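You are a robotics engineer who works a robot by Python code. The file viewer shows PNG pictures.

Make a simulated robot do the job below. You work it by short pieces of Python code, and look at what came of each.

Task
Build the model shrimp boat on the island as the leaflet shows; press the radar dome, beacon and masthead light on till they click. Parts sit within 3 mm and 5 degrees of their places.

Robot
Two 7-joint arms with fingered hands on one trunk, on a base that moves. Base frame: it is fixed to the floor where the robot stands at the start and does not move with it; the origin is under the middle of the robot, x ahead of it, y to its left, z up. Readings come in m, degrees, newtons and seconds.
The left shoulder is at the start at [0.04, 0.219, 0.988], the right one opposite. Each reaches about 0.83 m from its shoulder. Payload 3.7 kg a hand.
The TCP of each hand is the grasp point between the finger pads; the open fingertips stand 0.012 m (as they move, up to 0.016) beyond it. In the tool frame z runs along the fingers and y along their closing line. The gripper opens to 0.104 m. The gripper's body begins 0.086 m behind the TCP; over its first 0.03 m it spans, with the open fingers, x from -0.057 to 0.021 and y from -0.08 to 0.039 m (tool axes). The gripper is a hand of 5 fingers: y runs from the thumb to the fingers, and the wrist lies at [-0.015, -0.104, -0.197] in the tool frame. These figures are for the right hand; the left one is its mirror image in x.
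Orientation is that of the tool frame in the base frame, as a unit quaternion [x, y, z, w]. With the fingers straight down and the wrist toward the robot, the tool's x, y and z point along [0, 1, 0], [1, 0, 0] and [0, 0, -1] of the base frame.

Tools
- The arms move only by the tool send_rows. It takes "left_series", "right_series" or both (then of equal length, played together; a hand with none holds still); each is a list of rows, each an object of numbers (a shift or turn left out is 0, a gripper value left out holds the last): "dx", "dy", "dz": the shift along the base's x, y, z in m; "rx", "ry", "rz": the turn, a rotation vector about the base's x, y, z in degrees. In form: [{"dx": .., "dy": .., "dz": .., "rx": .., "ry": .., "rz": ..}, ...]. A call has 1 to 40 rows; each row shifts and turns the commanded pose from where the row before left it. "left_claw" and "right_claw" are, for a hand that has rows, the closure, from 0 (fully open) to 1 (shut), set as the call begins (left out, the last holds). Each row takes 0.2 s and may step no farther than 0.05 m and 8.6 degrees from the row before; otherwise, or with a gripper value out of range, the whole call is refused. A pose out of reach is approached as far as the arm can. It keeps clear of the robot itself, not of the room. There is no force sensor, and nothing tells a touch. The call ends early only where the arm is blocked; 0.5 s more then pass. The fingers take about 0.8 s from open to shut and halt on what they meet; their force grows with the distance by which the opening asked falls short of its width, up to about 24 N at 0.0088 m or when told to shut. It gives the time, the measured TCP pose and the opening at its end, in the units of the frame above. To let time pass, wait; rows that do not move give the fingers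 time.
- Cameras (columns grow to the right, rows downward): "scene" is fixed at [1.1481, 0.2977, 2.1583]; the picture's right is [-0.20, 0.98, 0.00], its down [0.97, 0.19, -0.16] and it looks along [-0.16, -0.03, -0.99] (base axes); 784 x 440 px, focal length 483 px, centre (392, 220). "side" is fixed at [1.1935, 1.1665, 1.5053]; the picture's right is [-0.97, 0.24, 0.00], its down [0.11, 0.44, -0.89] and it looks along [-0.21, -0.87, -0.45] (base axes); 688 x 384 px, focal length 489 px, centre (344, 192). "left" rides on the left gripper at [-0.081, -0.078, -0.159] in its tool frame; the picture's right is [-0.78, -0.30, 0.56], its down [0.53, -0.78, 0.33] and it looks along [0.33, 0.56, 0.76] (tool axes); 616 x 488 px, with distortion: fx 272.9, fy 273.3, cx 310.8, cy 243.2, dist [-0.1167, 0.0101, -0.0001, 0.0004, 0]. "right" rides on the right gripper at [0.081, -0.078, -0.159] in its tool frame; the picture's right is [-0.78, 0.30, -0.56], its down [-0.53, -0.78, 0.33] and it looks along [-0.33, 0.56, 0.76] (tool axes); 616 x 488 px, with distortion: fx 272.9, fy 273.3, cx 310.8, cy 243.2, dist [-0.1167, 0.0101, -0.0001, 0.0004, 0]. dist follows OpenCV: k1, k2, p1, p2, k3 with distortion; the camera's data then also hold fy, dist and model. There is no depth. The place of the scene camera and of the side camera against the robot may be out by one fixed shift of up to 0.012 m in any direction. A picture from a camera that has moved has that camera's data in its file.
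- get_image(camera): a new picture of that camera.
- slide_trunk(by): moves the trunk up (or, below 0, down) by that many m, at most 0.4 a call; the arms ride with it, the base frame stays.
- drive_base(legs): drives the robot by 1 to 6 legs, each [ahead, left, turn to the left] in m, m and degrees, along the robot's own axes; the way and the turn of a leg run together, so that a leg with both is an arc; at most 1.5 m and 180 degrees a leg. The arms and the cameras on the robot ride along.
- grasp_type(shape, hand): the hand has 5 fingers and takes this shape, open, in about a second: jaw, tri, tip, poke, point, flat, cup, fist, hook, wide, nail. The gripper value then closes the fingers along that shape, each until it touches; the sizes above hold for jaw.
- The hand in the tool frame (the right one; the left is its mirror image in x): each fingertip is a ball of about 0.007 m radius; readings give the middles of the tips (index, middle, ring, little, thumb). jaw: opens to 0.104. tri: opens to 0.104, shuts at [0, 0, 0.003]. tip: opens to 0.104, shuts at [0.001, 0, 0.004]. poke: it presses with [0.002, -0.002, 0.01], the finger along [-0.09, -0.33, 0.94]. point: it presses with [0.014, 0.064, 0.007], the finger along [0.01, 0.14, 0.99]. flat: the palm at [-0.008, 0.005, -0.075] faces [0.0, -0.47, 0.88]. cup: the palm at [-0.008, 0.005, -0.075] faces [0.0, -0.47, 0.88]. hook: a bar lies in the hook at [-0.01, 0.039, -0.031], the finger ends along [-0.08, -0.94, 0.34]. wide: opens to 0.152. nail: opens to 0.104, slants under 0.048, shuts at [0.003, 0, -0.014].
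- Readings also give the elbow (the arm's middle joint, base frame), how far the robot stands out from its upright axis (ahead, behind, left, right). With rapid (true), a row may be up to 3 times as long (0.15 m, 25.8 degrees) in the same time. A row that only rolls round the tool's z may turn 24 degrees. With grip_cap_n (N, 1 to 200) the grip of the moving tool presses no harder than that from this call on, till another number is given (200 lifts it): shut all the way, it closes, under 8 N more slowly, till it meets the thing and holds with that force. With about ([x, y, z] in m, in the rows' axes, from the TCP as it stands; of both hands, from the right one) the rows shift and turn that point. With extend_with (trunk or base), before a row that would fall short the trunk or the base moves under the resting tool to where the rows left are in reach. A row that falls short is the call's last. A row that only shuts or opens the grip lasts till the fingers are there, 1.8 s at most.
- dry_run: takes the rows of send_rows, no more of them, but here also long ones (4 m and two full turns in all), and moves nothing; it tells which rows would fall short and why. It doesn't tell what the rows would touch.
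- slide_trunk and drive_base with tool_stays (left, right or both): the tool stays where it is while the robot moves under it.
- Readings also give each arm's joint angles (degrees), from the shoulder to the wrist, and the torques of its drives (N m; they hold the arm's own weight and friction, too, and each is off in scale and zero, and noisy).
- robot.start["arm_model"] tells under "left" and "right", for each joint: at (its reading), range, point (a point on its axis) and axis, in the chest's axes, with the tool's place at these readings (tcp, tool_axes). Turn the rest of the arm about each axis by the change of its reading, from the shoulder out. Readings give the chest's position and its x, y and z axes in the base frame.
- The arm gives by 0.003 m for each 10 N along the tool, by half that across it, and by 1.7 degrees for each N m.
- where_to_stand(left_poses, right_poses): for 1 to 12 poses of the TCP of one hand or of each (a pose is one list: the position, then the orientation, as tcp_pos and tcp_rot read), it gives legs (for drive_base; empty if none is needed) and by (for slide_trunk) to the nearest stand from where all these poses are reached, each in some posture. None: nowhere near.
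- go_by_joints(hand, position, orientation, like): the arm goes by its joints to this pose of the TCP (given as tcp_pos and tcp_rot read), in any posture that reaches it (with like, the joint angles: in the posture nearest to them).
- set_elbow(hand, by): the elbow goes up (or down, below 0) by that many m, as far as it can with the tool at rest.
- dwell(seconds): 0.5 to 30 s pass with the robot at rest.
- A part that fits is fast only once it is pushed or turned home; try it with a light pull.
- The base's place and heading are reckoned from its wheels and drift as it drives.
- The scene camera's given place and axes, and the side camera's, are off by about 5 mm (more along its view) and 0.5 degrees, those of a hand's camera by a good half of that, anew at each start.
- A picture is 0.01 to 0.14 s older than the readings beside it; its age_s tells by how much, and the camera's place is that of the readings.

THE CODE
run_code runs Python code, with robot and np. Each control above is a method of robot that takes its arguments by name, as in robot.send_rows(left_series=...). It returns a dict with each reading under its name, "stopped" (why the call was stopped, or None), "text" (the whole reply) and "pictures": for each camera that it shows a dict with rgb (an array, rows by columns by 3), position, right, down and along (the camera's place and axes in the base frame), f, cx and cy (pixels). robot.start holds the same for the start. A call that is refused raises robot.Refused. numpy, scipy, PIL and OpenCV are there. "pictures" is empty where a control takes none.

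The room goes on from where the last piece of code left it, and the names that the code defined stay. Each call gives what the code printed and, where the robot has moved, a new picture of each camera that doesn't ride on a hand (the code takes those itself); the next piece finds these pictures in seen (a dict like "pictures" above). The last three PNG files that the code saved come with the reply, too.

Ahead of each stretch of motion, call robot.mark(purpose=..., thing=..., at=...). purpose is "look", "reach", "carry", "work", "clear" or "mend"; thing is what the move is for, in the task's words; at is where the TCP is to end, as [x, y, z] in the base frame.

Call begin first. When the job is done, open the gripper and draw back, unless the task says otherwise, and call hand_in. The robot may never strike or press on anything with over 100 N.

Request:
begin()

```text
The code runs in /workdir/runs/start0.
time_s: 0.0
left_tcp_pos: [0.5059, 0.3457, 1.2174]
left_tcp_rot: [0.707, 0.707, -0.002, 0.0]
left_gripper_width: 0.1036
left_shape: jaw
left_fingertips: [[-0.0054, 0.0583, 0.0033], [0.0109, 0.0589, 0.004], [0.0282, 0.0603, -0.0001], [0.0425, 0.0575, -0.0185], [-0.0004, -0.0584, 0.0022]]
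left_joint angles: [126.3, 32.7, -53.2, 46.6, 62.7, -115.2, 7.6]
left_joint torques: [13.46, -3.14, 2.29, 2.0, -0.16, 0.75, 0.02]
left_elbow: [0.2556, 0.3778, 1.1616]
right_tcp_pos: [0.2914, -0.0506, 1.2449]
right_tcp_rot: [0.706, 0.708, -0.001, -0.001]
right_gripper_width: 0.1037
right_shape: jaw
right_fingertips: [[0.006, 0.0578, 0.0034], [-0.0106, 0.0592, 0.0043], [-0.0278, 0.0592, 0.0], [-0.0427, 0.0569, -0.0189], [-0.0004, -0.059, 0.0017]]
right_joint angles: [154.0, 18.4, -77.0, 77.6, -67.3, 115.2, -112.6]
right_joint torques: [6.91, 0.14, 1.85, -5.02, -0.72, -0.31, -0.09]
right_elbow: [0.1708, -0.3002, 1.2693]
trunk travel left (down, up): [-0.225, 0.246]
robot x, y, heading: [-0.0011, -0.0009, -0.0]
stands out: [0.581, 0.428, 0.453, 0.372]
chest position: [0.0014, 0.0009, 0.9873]
chest axes: [[1.0, 0.0, -0.0007], [0.0, 1.0, -0.001], [0.0007, 0.001, 1.0]]
at 0 s; pictures: scene, side
```

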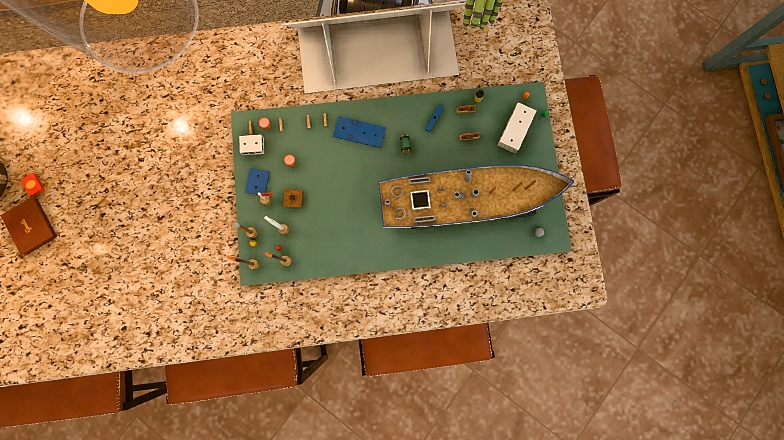

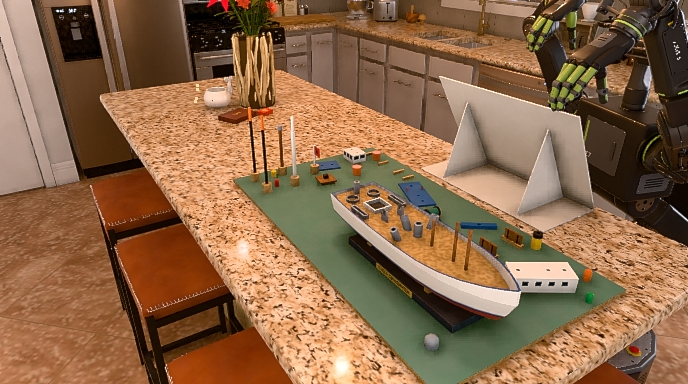

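```python
from PIL import Image
import cv2, json
print(robot.start.keys())
print(robot.start["arm_model"])
def save(p,name,scale=1):
    im=Image.fromarray(p['rgb'])
    if scale!=1: im=im.resize((int(im.width*scale),int(im.height*scale)),Image.LANCZOS)
    im.save(name)
pics={}
for c in ['left','right','scene','side']:
    r=robot.get_image(c)
    p=r['pictures'][c]
    pics[c]=p
    print(c,{k:v for k,v in p.items() if k!='rgb'})
save(pics['left'],'left.png',1.5)
save(pics['right'],'right.png',1.5)
Image.fromarray(pics['scene']['rgb'][70:300,210:600]).resize((1560,920),Image.LANCZOS).save('scene.png')
print(r['text'])
```

```text
dict_keys(['stopped', 'text', 'time_s', 'left_tcp_pos', 'left_tcp_rot', 'left_gripper_width', 'left_shape', 'left_fingertips', 'left_joint angles', 'left_joint torques', 'left_elbow', 'right_tcp_pos', 'right_tcp_rot', 'right_gripper_width', 'right_shape', 'right_fingertips', 'right_joint angles', 'right_joint torques', 'right_elbow', 'trunk travel left (down, up)', 'robot x, y, heading', 'stands out', 'chest position', 'chest axes', 'pictures', 'arm_model'])
{'left': {'at': [126.31, 32.71, -53.18, 46.63, 62.73, -115.17, 7.62], 'range': [[-66.0, 170.0], [-23.0, 147.0], [-147.0, 147.0], [2.0, 144.0], [-164.0, 164.0], [-115.0, 115.0], [-172.0, 172.0]], 'point': [[0.0393, 0.1496, 0.0008], [0.0393, 0.2181, 0.0008], [0.1038, 0.2695, 0.0484], [0.2541, 0.3759, 0.174], [0.3072, 0.3818, 0.2535], [0.3989, 0.358, 0.4287], [0.432, 0.358, 0.3847]], 'axis': [[0.0, -1.0, -0.001], [-0.5927, -0.0008, 0.8054], [-0.6777, -0.5399, -0.4993], [0.7353, -0.5037, -0.4534], [-0.4604, 0.1195, -0.8796], [-0.1051, -0.9913, -0.0797], [-0.602, -0.0003, 0.7985]], 'slides': [False, False, False, False, False, False, False], 'tcp': [0.5034, 0.3431, 0.2314], 'tool_axes': [[-0.0007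, 1.0, -0.0001], [1.0, 0.0007, 0.0002], [0.0002, -0.0001, -1.0]]}, 'right': {'at': [154.0, 18.44, -76.98, 77.6, -67.33, 115.16, -112.62], 'range': [[-66.0, 170.0], [-23.0, 147.0], [-147.0, 147.0], [2.0, 144.0], [-164.0, 164.0], [-115.0, 115.0], [-172.0, 172.0]], 'point': [[0.0393, -0.1516, 0.0005], [0.0393, -0.2202, 0.0004], [0.0788, -0.2503, 0.0815], [0.1696, -0.3023, 0.2784], [0.1802, -0.2343, 0.345], [0.1847, -0.0682, 0.4547], [0.2178, -0.0681, 0.4108]], 'axis': [[0.0, -1.0, -0.001], [0.8991, 0.0005, -0.4377], [0.4152, -0.3172, 0.8527], [-0.9072, -0.2141, 0.3621], [0.0229, 0.8343, 0.5509], [-0.7372, 0.3863, -0.5543], [0.6014, 0.0013, -0.7989]], 'slides': [False, False, False, False, False, False, False], 'tcp': [0.2891, -0.0528, 0.2575], 'tool_axes': [[0.0007, 1.0, 0.0022], [1.0, -0.0007, -0.0005], [-0.0005, 0.0022, -1.0]]}}
Traceback (most recent call last):
  File "code1", line 12, in <module>
    r=robot.get_image(c)
TypeError: Robot.__getattr__.<locals>.call() takes 0 positional arguments but 1 was given
at 0 s; pictures: none, as the robot has not moved
```

```python
pics={}
for c in ['left','right','scene','side']:
    r=robot.get_image(camera=c)
    p=r['pictures'][c]
    pics[c]=p
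    print(c,{k:v for k,v in p.items() if k!='rgb'})
save(pics['left'],'left.png',1.5)
save(pics['right'],'right.png',1.5)
Image.fromarray(pics['scene']['rgb'][70:300,210:600]).resize((1560,920),Image.LANCZOS).save('scene.png')
print(r['text'])
```

```text
left {'position': array([0.4264, 0.2641, 1.3772]), 'right': array([-0.2968, -0.7774, -0.5545]), 'down': array([-0.7781,  0.5335, -0.3315]), 'along': array([ 0.5536,  0.3331, -0.7633]), 'f': 272.9, 'cx': 310.8, 'cy': 243.2, 'fy': 273.3, 'dist': array([-1.167e-01,  1.010e-02, -1.000e-04,  4.000e-04,  0.000e+00]), 'model': 'radial', 'age_s': 0.034}
right {'position': array([0.2121, 0.032 , 1.4034]), 'right': array([ 0.2963, -0.7762,  0.5566]), 'down': array([-0.778 , -0.5341, -0.3306]), 'along': array([ 0.554 , -0.3351, -0.7622]), 'f': 272.9, 'cx': 310.8, 'cy': 243.2, 'fy': 273.3, 'dist': array([-1.167e-01,  1.010e-02, -1.000e-04,  4.000e-04,  0.000e+00]), 'model': 'radial', 'age_s': 0.039}
scene {'position': array([1.1481, 0.2977, 2.1583]), 'right': array([-0.1954,  0.9807,  0.    ]), 'down': array([ 0.9675,  0.1927, -0.1637]), 'along': array([-0.1605, -0.032 , -0.9865]), 'f': 482.7, 'cx': 392.0, 'cy': 220.0, 'age_s': 0.039}
side {'position': array([1.1935, 1.1665, 1.5053]), 'right': array([-0.9711,  0.2385,  0.    ]), 'down': array([ 0.1078,  0.439 , -0.892 ]), 'along': array([-0.2128, -0.8663, -0.452 ]), 'f': 488.7, 'cx': 344.0, 'cy': 192.0, 'age_s': 0.025}
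taken
at 0 s; pictures: left.png, right.png, scene.png
```

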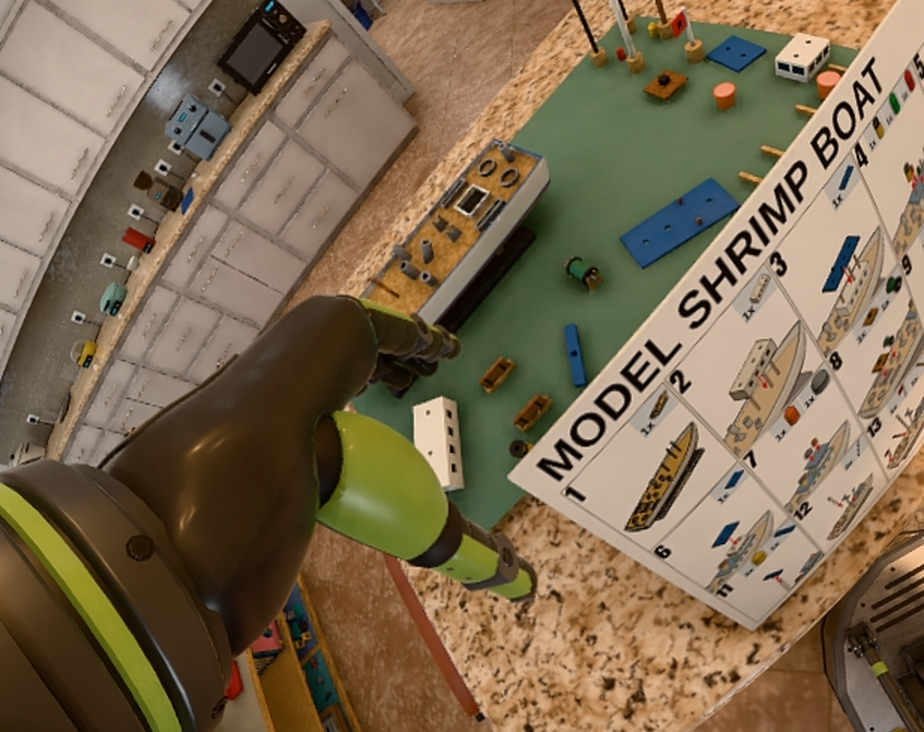

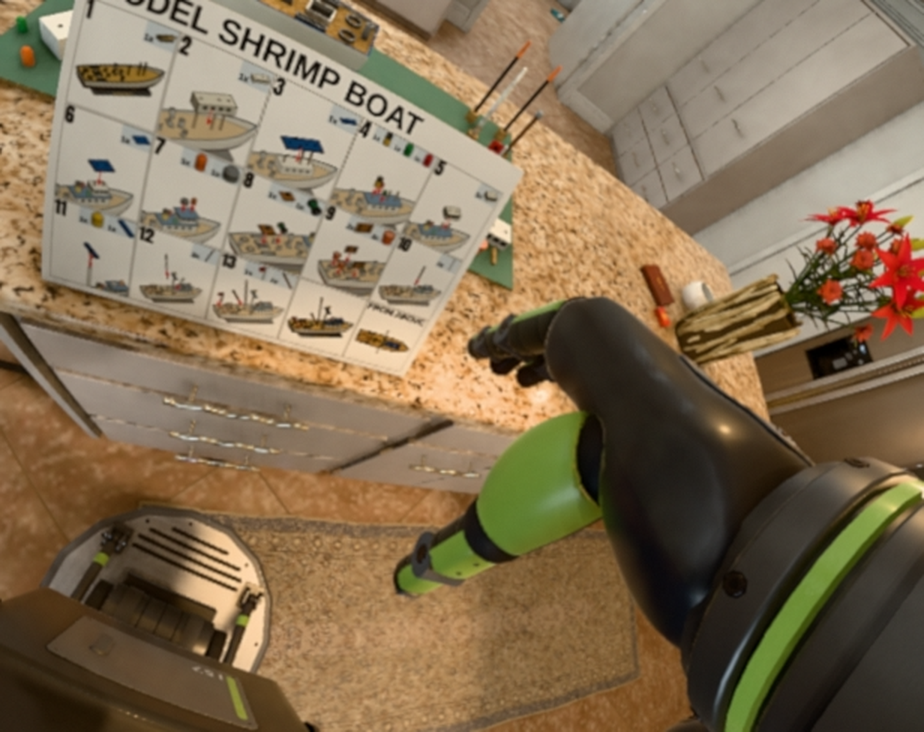

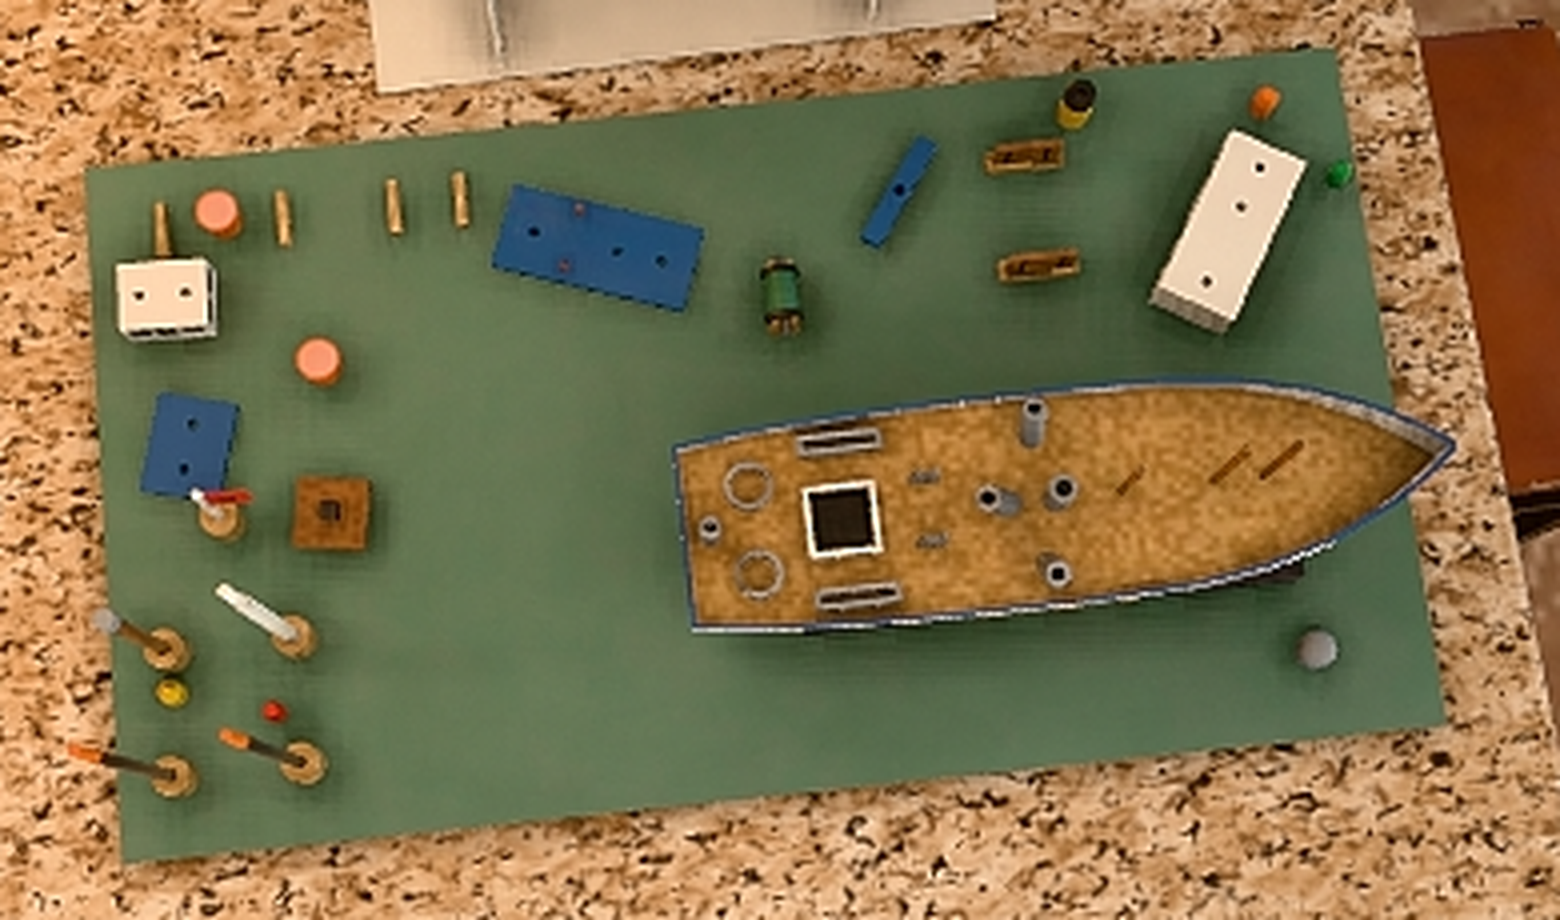

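```python
from scipy.spatial.transform import Rotation as Rot
import pickle, os
np.set_printoptions(precision=4,suppress=True,linewidth=150)
def Kof(p): return np.array([[p['f'],0,p['cx']],[0,p.get('fy',p['f']),p['cy']],[0,0,1.]])
def Rof(p):
    R=np.array([p['right'],p['down'],p['along']],float)
    u,s,vt=np.linalg.svd(R); return u@vt
def proj(p,X):
    X=np.atleast_2d(np.array(X,float))
    c=(X-p['position'])@Rof(p).T
    x=c[:,0]/c[:,2];y=c[:,1]/c[:,2]
    if 'dist' in p:
        k1,k2,p1,p2,k3=p['dist'];r2=x*x+y*y
        f=1+k1*r2+k2*r2*r2+k3*r2**3
        x,y=x*f+2*p1*x*y+p2*(r2+2*x*x),y*f+p1*(r2+2*y*y)+2*p2*x*y
    return np.stack([p['f']*x+p['cx'],p.get('fy',p['f'])*y+p['cy']],1)
def ray(p,uv):
    x0=(uv[0]-p['cx'])/p['f'];y0=(uv[1]-p['cy'])/p.get('fy',p['f'])
    x,y=x0,y0
    if 'dist' in p:
        k1,k2,p1,p2,k3=p['dist']
        for i in range(100):
            r2=x*x+y*y;f=1+k1*r2+k2*r2*r2+k3*r2**3
            x,y=(x0-2*p1*x*y-p2*(r2+2*x*x))/f,(y0-p1*(r2+2*y*y)-2*p2*x*y)/f
    d=Rof(p).T@np.array([x,y,1.]);return d/np.linalg.norm(d)
def onz(p,uv,z):
    d=ray(p,uv);return p['position']+d*(z-p['position'][2])/d[2]
def tri(obs):
    A=np.zeros((3,3));b=np.zeros(3)
    for p,uv in obs:
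        d=ray(p,uv);M=np.eye(3)-np.outer(d,d);A+=M;b+=M@p['position']
    X=np.linalg.solve(A,b)
    return X,[np.round(proj(p,X)[0]-uv,1) for p,uv in obs]
def crop(p,x0,y0,x1,y1,s,name,grid=None):
    from PIL import ImageDraw
    im=Image.fromarray(p['rgb'][y0:y1,x0:x1]).resize((int((x1-x0)*s),int((y1-y0)*s)),Image.BICUBIC)
    if grid:
        d=ImageDraw.Draw(im)
        for x in range((x0//grid+1)*grid,x1,grid):
            X=(x-x0+.5)*s;d.line([(X,0),(X,8)],fill=(255,255,0));d.text((X+2,8),str(x),fill=(255,255,0))
        for y in range((y0//grid+1)*grid,y1,grid):
            Y=(y-y0+.5)*s;d.line([(0,Y),(8,Y)],fill=(255,255,0));d.text((10,Y-4),str(y),fill=(255,255,0))
    im.save(name)
P0=dict(pics)
crop(pics['side'],220,70,640,384,3.6,'side.png',20)
crop(pics['right'],0,0,380,280,4,'right.png',20)
crop(pics['left'],300,0,616,440,3,'left.png',20)
```

```text
at 0 s; pictures: side.png, right.png, left.png
```

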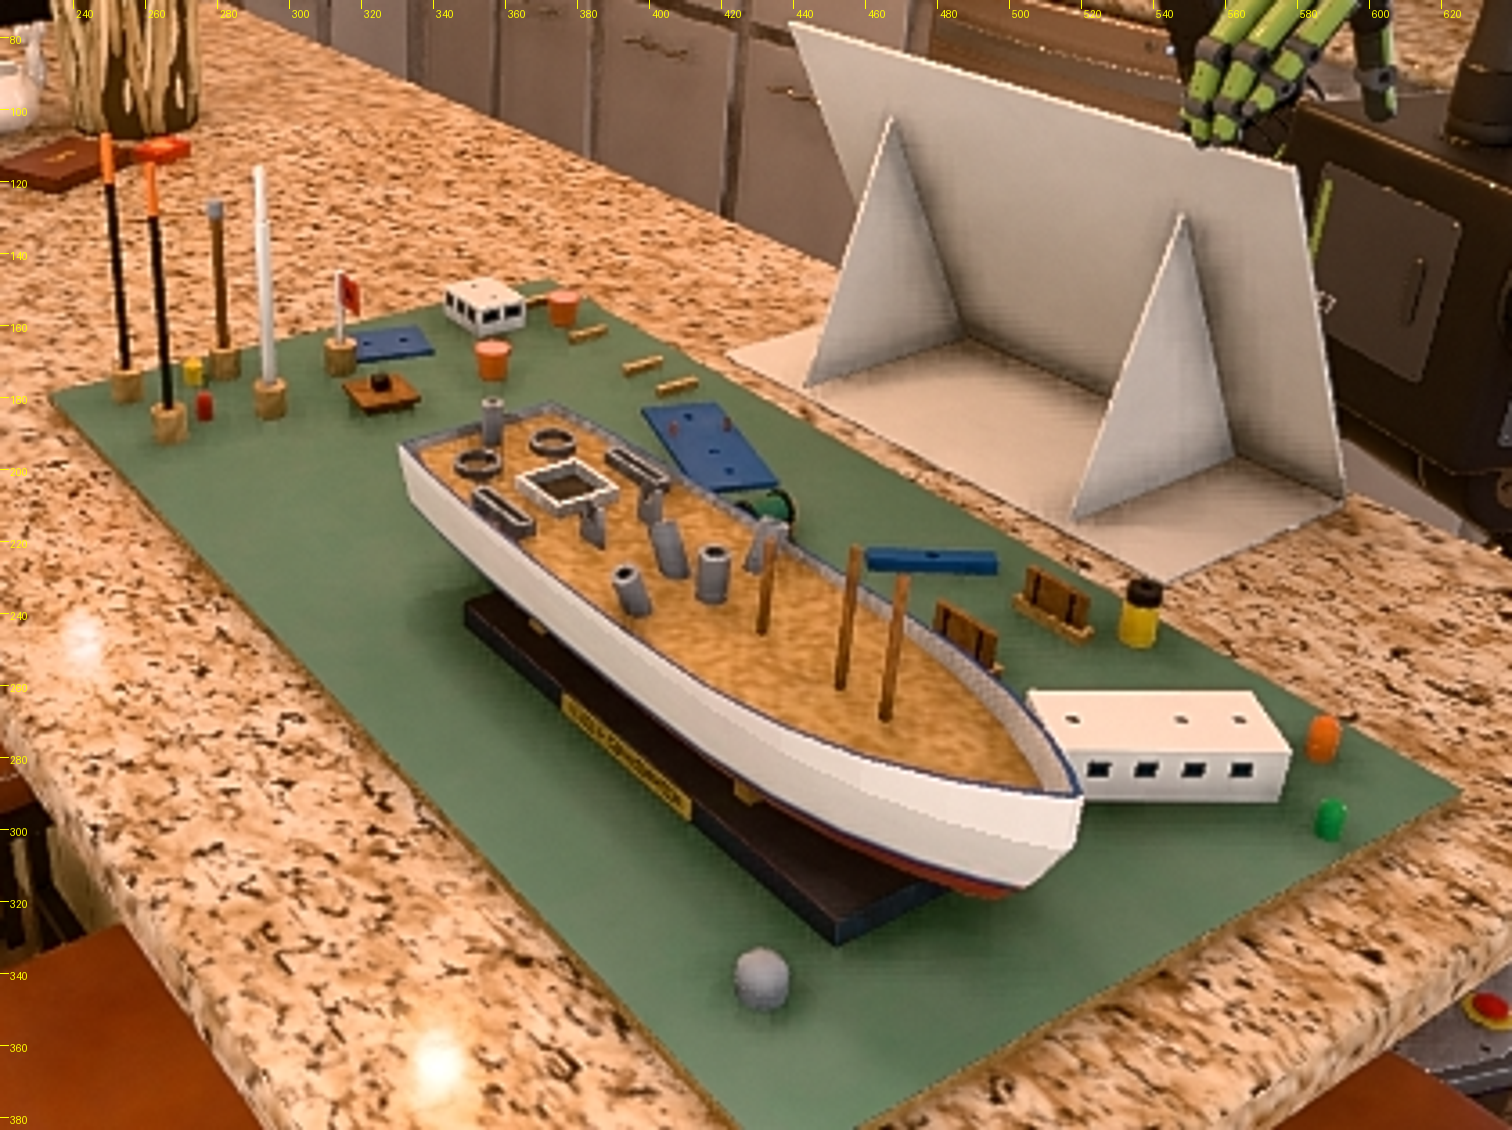

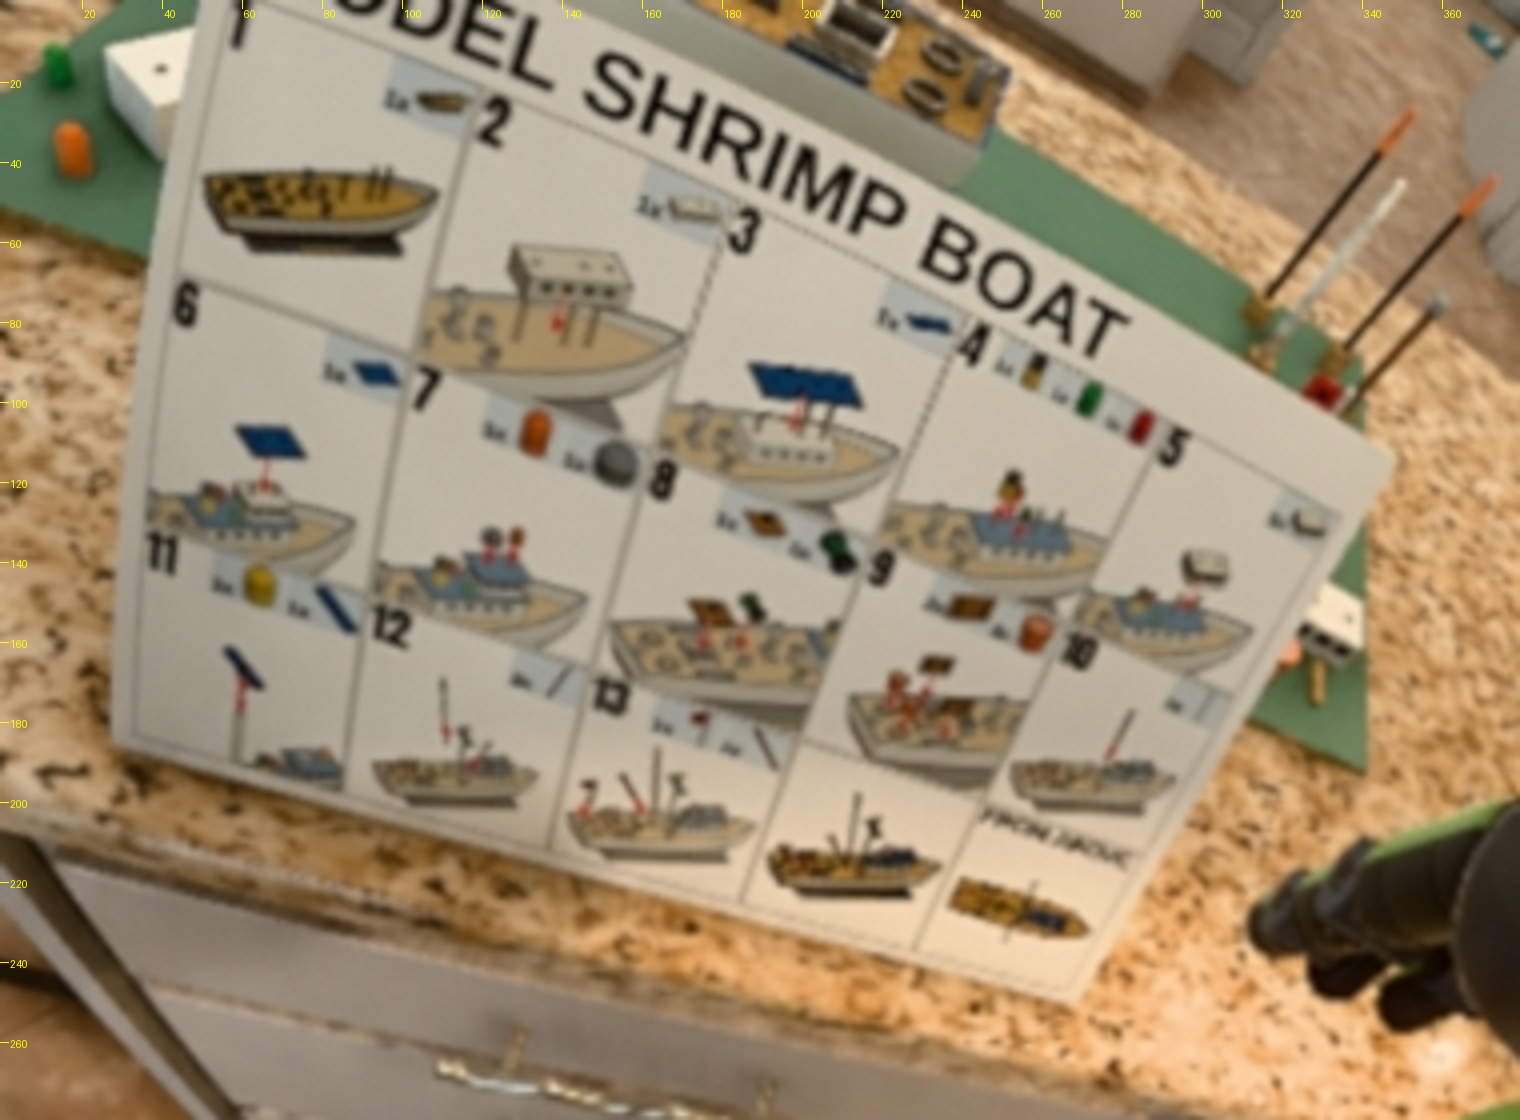

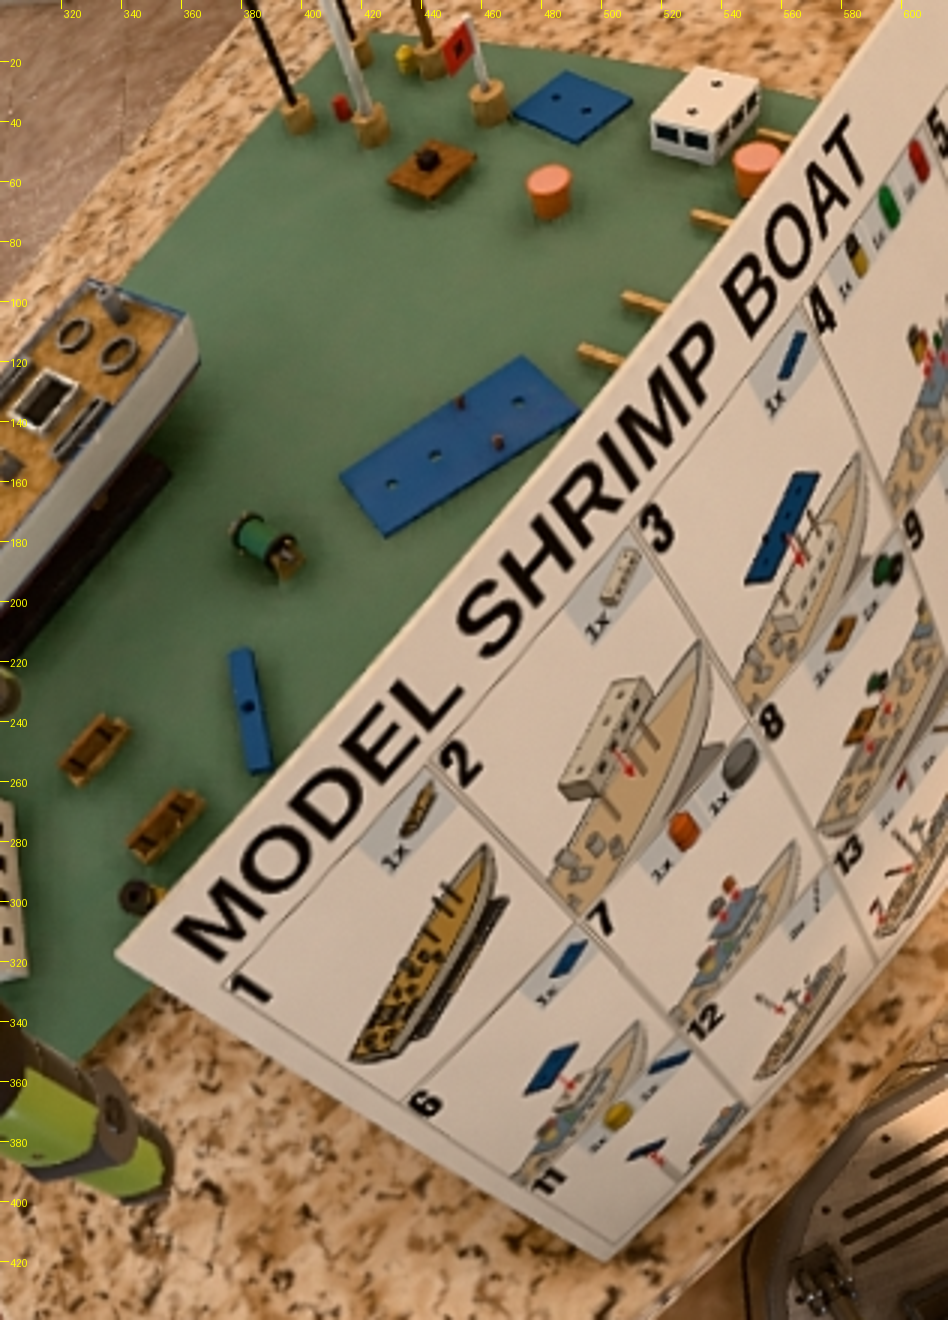

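```python
S,D,L,Rr=P0['scene'],P0['side'],P0['left'],P0['right']
sc=lambda X,Y:np.array([X/4+210,Y/4+70])
sd=lambda X,Y:np.array([X/3.6+220,Y/3.6+70])
lf=lambda X,Y:np.array([X/3+300-.5,Y/3-.5])
rt=lambda X,Y:np.array([X/4-.5,Y/4-.5])
for n,o in dict(
 mat_nl=[(S,sc(1337,48)),(D,sd(1461,792))],
 mat_fr=[(S,sc(122,862)),(D,sd(52,398))],
 mat_nr=[(S,sc(86,170)),(D,sd(555,281)),(Rr,rt(1367,772))],
 bow=[(S,sc(1455,443)),(D,sd(1081,795))],
 stern_n=[(S,sc(673,447)),(D,sd(553,403)),(L,lf(186,312))],
 stern_f=[(S,sc(693,630)),(D,sd(399,444)),(L,lf(92,280))],
 leaf_tl=[(D,sd(1297,167)),(L,lf(115,955))],
 leaf_tr=[(D,sd(790,22)),(Rr,rt(1397,460))],
 leaf_bl=[(D,sd(1346,497)),(L,lf(608,1260)),(Rr,rt(111,745))],
 peg1=[(S,sc(1302,443)),(D,sd(903,575))],
 peg1b=[(S,sc(1264,476)),(D,sd(885,718))],
 peg2=[(S,sc(1250,450)),(D,sd(855,547))],
 peg2b=[(S,sc(1213,482)),(D,sd(840,688))],
 peg3=[(S,sc(1144,467)),(D,sd(770,540))],
 peg3b=[(S,sc(1120,492)),(D,sd(762,632))],
 mastsock=[(S,sc(1064,486)),(D,sd(714,552))],
 roofh1=[(S,sc(534,232)),(D,sd(708,419)),(L,lf(518,402))],
 roofh3=[(S,sc(661,261)),(D,sd(729,471)),(L,lf(391,484))],
 out1top=[(S,sc(72,750)),(D,sd(106,134)),(Rr,rt(1497,177))],
 out2top=[(S,sc(224,736)),(D,sd(151,163)),(Rr,rt(1413,113))],
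 masttop=[(S,sc(220,590)),(D,sd(259,167)),(Rr,rt(1403,180))],
 ).items():
    print(n,*tri(o))
```

```text
mat_nl [0.5037 0.5845 0.9328] [array([-1.5,  1.9]), array([ 3.4, -0.9])]
mat_fr [ 1.192  -0.0861  0.9244] [array([-0.5,  1.8]), array([ 1.7, -0.1])]
mat_nr [ 0.7529 -0.2124  0.9325] [array([2.1, 2.6]), array([ 1.1, -0.9]), array([1.8, 1.3])]
bow [0.7948 0.6634 1.0456] [array([-1.1,  1.6]), array([ 3. , -0.7])]
stern_n [0.8847 0.2118 1.0261] [array([0.2, 2.5]), array([ 2.2, -0.9]), array([ 1.1, -0.3])]
stern_f [0.9905 0.245  1.0237] [array([-0. ,  2.2]), array([2.7, 0.1]), array([ 0.5, -1.2])]
leaf_tl [0.491  0.3458 1.1903] [array([0.8, 0.1]), array([ 0.5, -1.9])]
leaf_tr [ 0.6279 -0.0493  1.1848] [array([0.7, 1.4]), array([ 2.4, -1.2])]
leaf_bl [0.3468 0.2951 0.929 ] [array([1.3, 0.4]), array([ 1.1, -0. ]), array([ 1.6, -0.9])]
peg1 [0.8293 0.5616 1.0971] [array([-1.3,  2.1]), array([ 3.3, -0.9])]
peg1b [0.8296 0.562  1.0192] [array([-1. ,  1.7]), array([ 2.7, -0.6])]
peg2 [0.8391 0.5335 1.097 ] [array([-1.2,  2.2]), array([ 3.3, -0.8])]
peg2b [0.8387 0.5328 1.0178] [array([-0.9,  1.6]), array([ 2.6, -0.6])]
peg3 [0.8551 0.4804 1.0732] [array([-1.3,  2.6]), array([ 3.7, -0.9])]
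peg3b [0.856  0.4787 1.0181] [array([-0.9,  1.7]), array([ 2.5, -0.6])]
mastsock [0.8674 0.4411 1.0453] [array([-1.1,  2.3]), array([ 3.2, -0.7])]
roofh1 [0.7354 0.0894 0.9409] [array([1.7, 1. ]), array([-1.2, -1.5]), array([2.4, 1.4])]
roofh3 [0.7434 0.1728 0.94  ] [array([0.3, 2.6]), array([ 2.2, -0.9]), array([ 1.7, -0.5])]
out1top [ 1.134  -0.0538  1.1372] [array([2.3, 3.1]), array([2.3, 0.3]), array([2.3, 0.7])]
out2top [1.1099 0.022  1.1363] [array([2. , 2.4]), array([2.3, 1. ]), array([2.6, 0.3])]
masttop [ 1.0339 -0.0011  1.1225] [array([2.5, 3.2]), array([2.5, 0.1]), array([2.7, 1. ])]
at 0 s; pictures: none, as the robot has not moved
```

```python
for n,uv,z in [('corner far',(608,305),.925),('far edge',(5,384),.925),('end edge',(549,2),.925),('near edge',(2,53),.925),('near edge2',(290,23),.925),
  ('stoolE1',(597,76),.66),('stoolE2',(621,190),.66),('stool1a',(494,358),.66),('stool1b',(362,375),.66),('stool2a',(298,386),.66),('stool2b',(168,404),.66),('shelf',(704,68),0),('shelf2',(740,66),0.2),('shelf3',(783,200),0.2)]:
    X=onz(S,uv,z);print(n,X)
for n,uv in [('edge a',(0,205)),('edge b',(330,290)),]:
    print(n,onz(Rr,uv,.925))
for uv in [(30,385),(70,345),(100,337),(140,343),(170,370),(180,410),(172,445)]:
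    print(uv,onz(Rr,uv,.2),onz(Rr,uv,.3))
for uv in [(68,292),(160,322),(300,328)]:
    print('kick',uv,onz(Rr,uv,.1),onz(Rr,uv,.0))
def Rz(a): return Rot.from_euler('z',a,degrees=True)
Rdown=Rot.from_matrix(np.array([[0,1,0],[1,0,0],[0,0,-1]]).T)
q=(Rz(17.5)*Rdown).as_quat()
for name,pos in dict(cabin=[0.84,0.52,1.10],stern=[0.93,0.24,1.06],out=[1.134,-0.054,1.0],cab0=[0.61,0.50,0.96]).items():
    for h in ['left','right']:
        try:
            r=robot.where_to_stand(**{h+'_poses':[list(pos)+list(q)]})
            print(name,h,r['text'])
        except Exception as e: print(name,h,e)
```

```text
corner far [1.0539 0.8331 0.925 ]
far edge [ 1.5325 -0.5932  0.925 ]
end edge [0.2548 0.5679 0.925 ]
near edge [ 0.7006 -0.8841  0.925 ]
near edge2 [ 0.4587 -0.1286  0.925 ]
stoolE1 [0.2978 0.8202 0.66  ]
stoolE2 [0.6672 0.9442 0.66  ]
stool1a [1.2565 0.6317 0.66  ]
stool1b [1.3821 0.2529 0.66  ]
stool2a [1.4502 0.0726 0.66  ]
stool2b [ 1.5751 -0.2932  0.66  ]
shelf [-0.2172  1.5471  0.    ]
shelf2 [-0.1306  1.5837  0.2   ]
shelf3 [0.4308 1.8057 0.2   ]
edge a [0.298  0.3073 0.925 ]
edge b [ 0.4827 -0.2636  0.925 ]
(30, 385) [-0.0241  0.2577  0.2   ] [-0.0045  0.2389  0.3   ]
(70, 345) [0.1484 0.214  0.2   ] [0.1537 0.1989 0.3   ]
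(100, 337) [0.2172 0.1424 0.2   ] [0.2168 0.1332 0.3   ]
(140, 343) [0.2599 0.01   0.2   ] [0.256  0.0118 0.3   ]
(170, 370) [ 0.2183 -0.1364  0.2   ] [ 0.2178 -0.1224  0.3   ]
(180, 410) [ 0.1028 -0.2379  0.2   ] [ 0.1119 -0.2154  0.3   ]
(172, 445) [-0.0187 -0.2652  0.2   ] [ 0.0005 -0.2405  0.3   ]
kick (68, 292) [0.3066 0.3472 0.1   ] [0.3139 0.3714 0.    ]
kick (160, 322) [ 0.3724 -0.0185  0.1   ] [ 0.3847 -0.0224  0.    ]
kick (300, 328) [ 0.649  -0.6601  0.1   ] [ 0.6826 -0.7132  0.    ]
cabin left legs: [[0.0, 0.375, 0.0], [0.0, 0.0, -60.0]]
by: 0.2
cabin right legs: [[0.975, 1.05, 0.0], [0.0, 0.0, -15.0]]
by: 0.1
stern left legs: [[0.075, 0.0, 0.0], [0.0, 0.0, -60.0]]
by: 0.2
stern right legs: [[0.075, 0.0, 0.0], [0.0, 0.0, 90.0]]
by: 0.2
out left legs: None
by: None
out right legs: None
by: None
cab0 left legs: [[0.075, 0.0, 0.0]]
by: 0.1
cab0 right legs: [[0.0, 0.375, 0.0], [0.0, 0.0, 30.0]]
by: 0.0
at 0 s; pictures: scene, side
```

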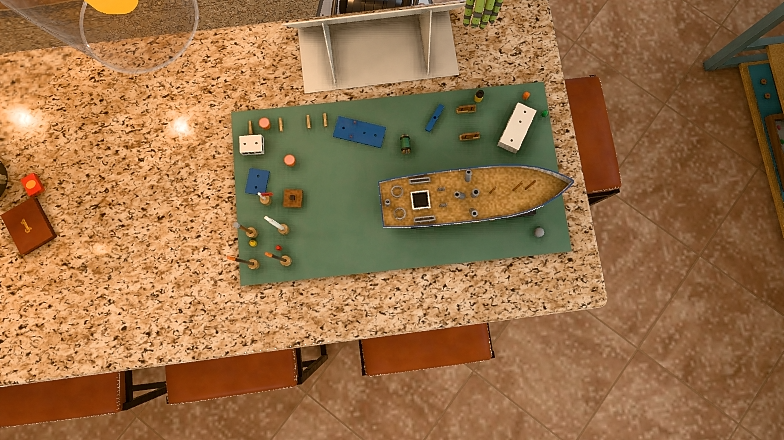

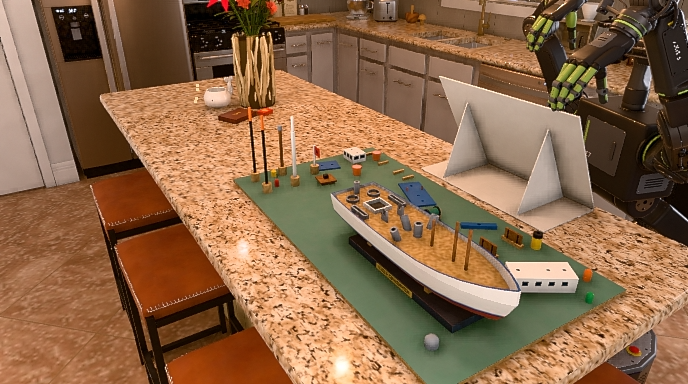

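```python
from scipy.optimize import least_squares
AM=robot.start['arm_model']
def fk(h,q):
    m=AM[h];R=np.eye(3);t=np.zeros(3);pts=[];axs=[]
    for i in range(7):
        p=R@np.array(m['point'][i])+t;a=R@np.array(m['axis'][i]);a/=np.linalg.norm(a)
        pts.append(p);axs.append(a)
        Ri=Rot.from_rotvec(a*np.radians(q[i]-m['at'][i])).as_matrix()
        R=Ri@R;t=Ri@(t-p)+p
    T=np.array(m['tool_axes']).T;u,s,vt=np.linalg.svd(T);T=u@vt
    return R@np.array(m['tcp'])+t,R@T,np.array(pts),np.array(axs)
ISL=18.0
Ri=Rz(ISL).as_matrix()
def toI(X): return np.array(X)@Ri
def frI(X): return np.array(X)@Ri.T
def avg(cam,n=12):
    acc=0
    for i in range(n):
        p=robot.get_image(camera=cam)['pictures'][cam];acc=acc+p['rgb'].astype(np.float32)
    p=dict(p);p['f32']=acc/n;p['rgb']=np.clip(acc/n+.5,0,255).astype(np.uint8);return p
Ra=avg('right');La=avg('left');Sa=avg('scene');Da=avg('side')
print(np.std(Ra['f32']-P0['right']['rgb']),np.std(La['f32']-P0['left']['rgb']),np.std(Sa['f32']-P0['scene']['rgb']),np.std(Da['f32']-P0['side']['rgb']))
TL=np.array([0.491,0.3458,1.1903]);TR=np.array([0.6279,-0.0493,1.1848]);BL=np.array([0.3468,0.2951,0.929])
print(toI(TL),toI(TR),toI(BL))
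def rect(p,O,U,V,W,H):
    g=np.stack(np.meshgrid((np.arange(W)+.5)/W,(np.arange(H)+.5)/H),-1).reshape(-1,2)
    X=O+g[:,:1]*U+g[:,1:]*V
    uv=proj(p,X).reshape(H,W,2).astype(np.float32)
    if 'dist' not in p: uv-=.5
    return cv2.remap(p['rgb'],uv[...,0],uv[...,1],cv2.INTER_CUBIC)
Image.fromarray(rect(Ra,TL,TR-TL,BL-TL,1500,1080)).save('leafR.png')
Image.fromarray(rect(La,TL,TR-TL,BL-TL,1500,1080)).save('leafL.png')
Image.fromarray(rect(Sa,frI([1.14,-.47,.935]),frI([0,.92,0]),frI([-.52,0,0]),1840,1040)[::-1]).save('top.png')
for uv in [(68,292),(160,305),(220,313),(310,327)]:
    print('kick',uv,toI(onz(Rr,uv,.1)),toI(onz(Rr,uv,.0)))
print(robot.get_image(camera='left')['text'])
```

```text
4.6278653 1.6180322 0.7989274 0.82225525
[0.5738 0.1771 1.1903] [ 0.5819 -0.2409  1.1848] [0.421  0.1735 0.929 ]
kick (68, 292) [0.3989 0.2354 0.1   ] [0.4133 0.2562 0.    ]
kick (160, 305) [ 0.4188 -0.1172  0.1   ] [ 0.4347 -0.1235  0.    ]
kick (220, 313) [ 0.4286 -0.3837  0.1   ] [ 0.4453 -0.4104  0.    ]
kick (310, 327) [ 0.426  -0.8932  0.1   ] [ 0.4424 -0.959   0.    ]
taken
at 0 s; pictures: leafR.png, leafL.png, top.png
```

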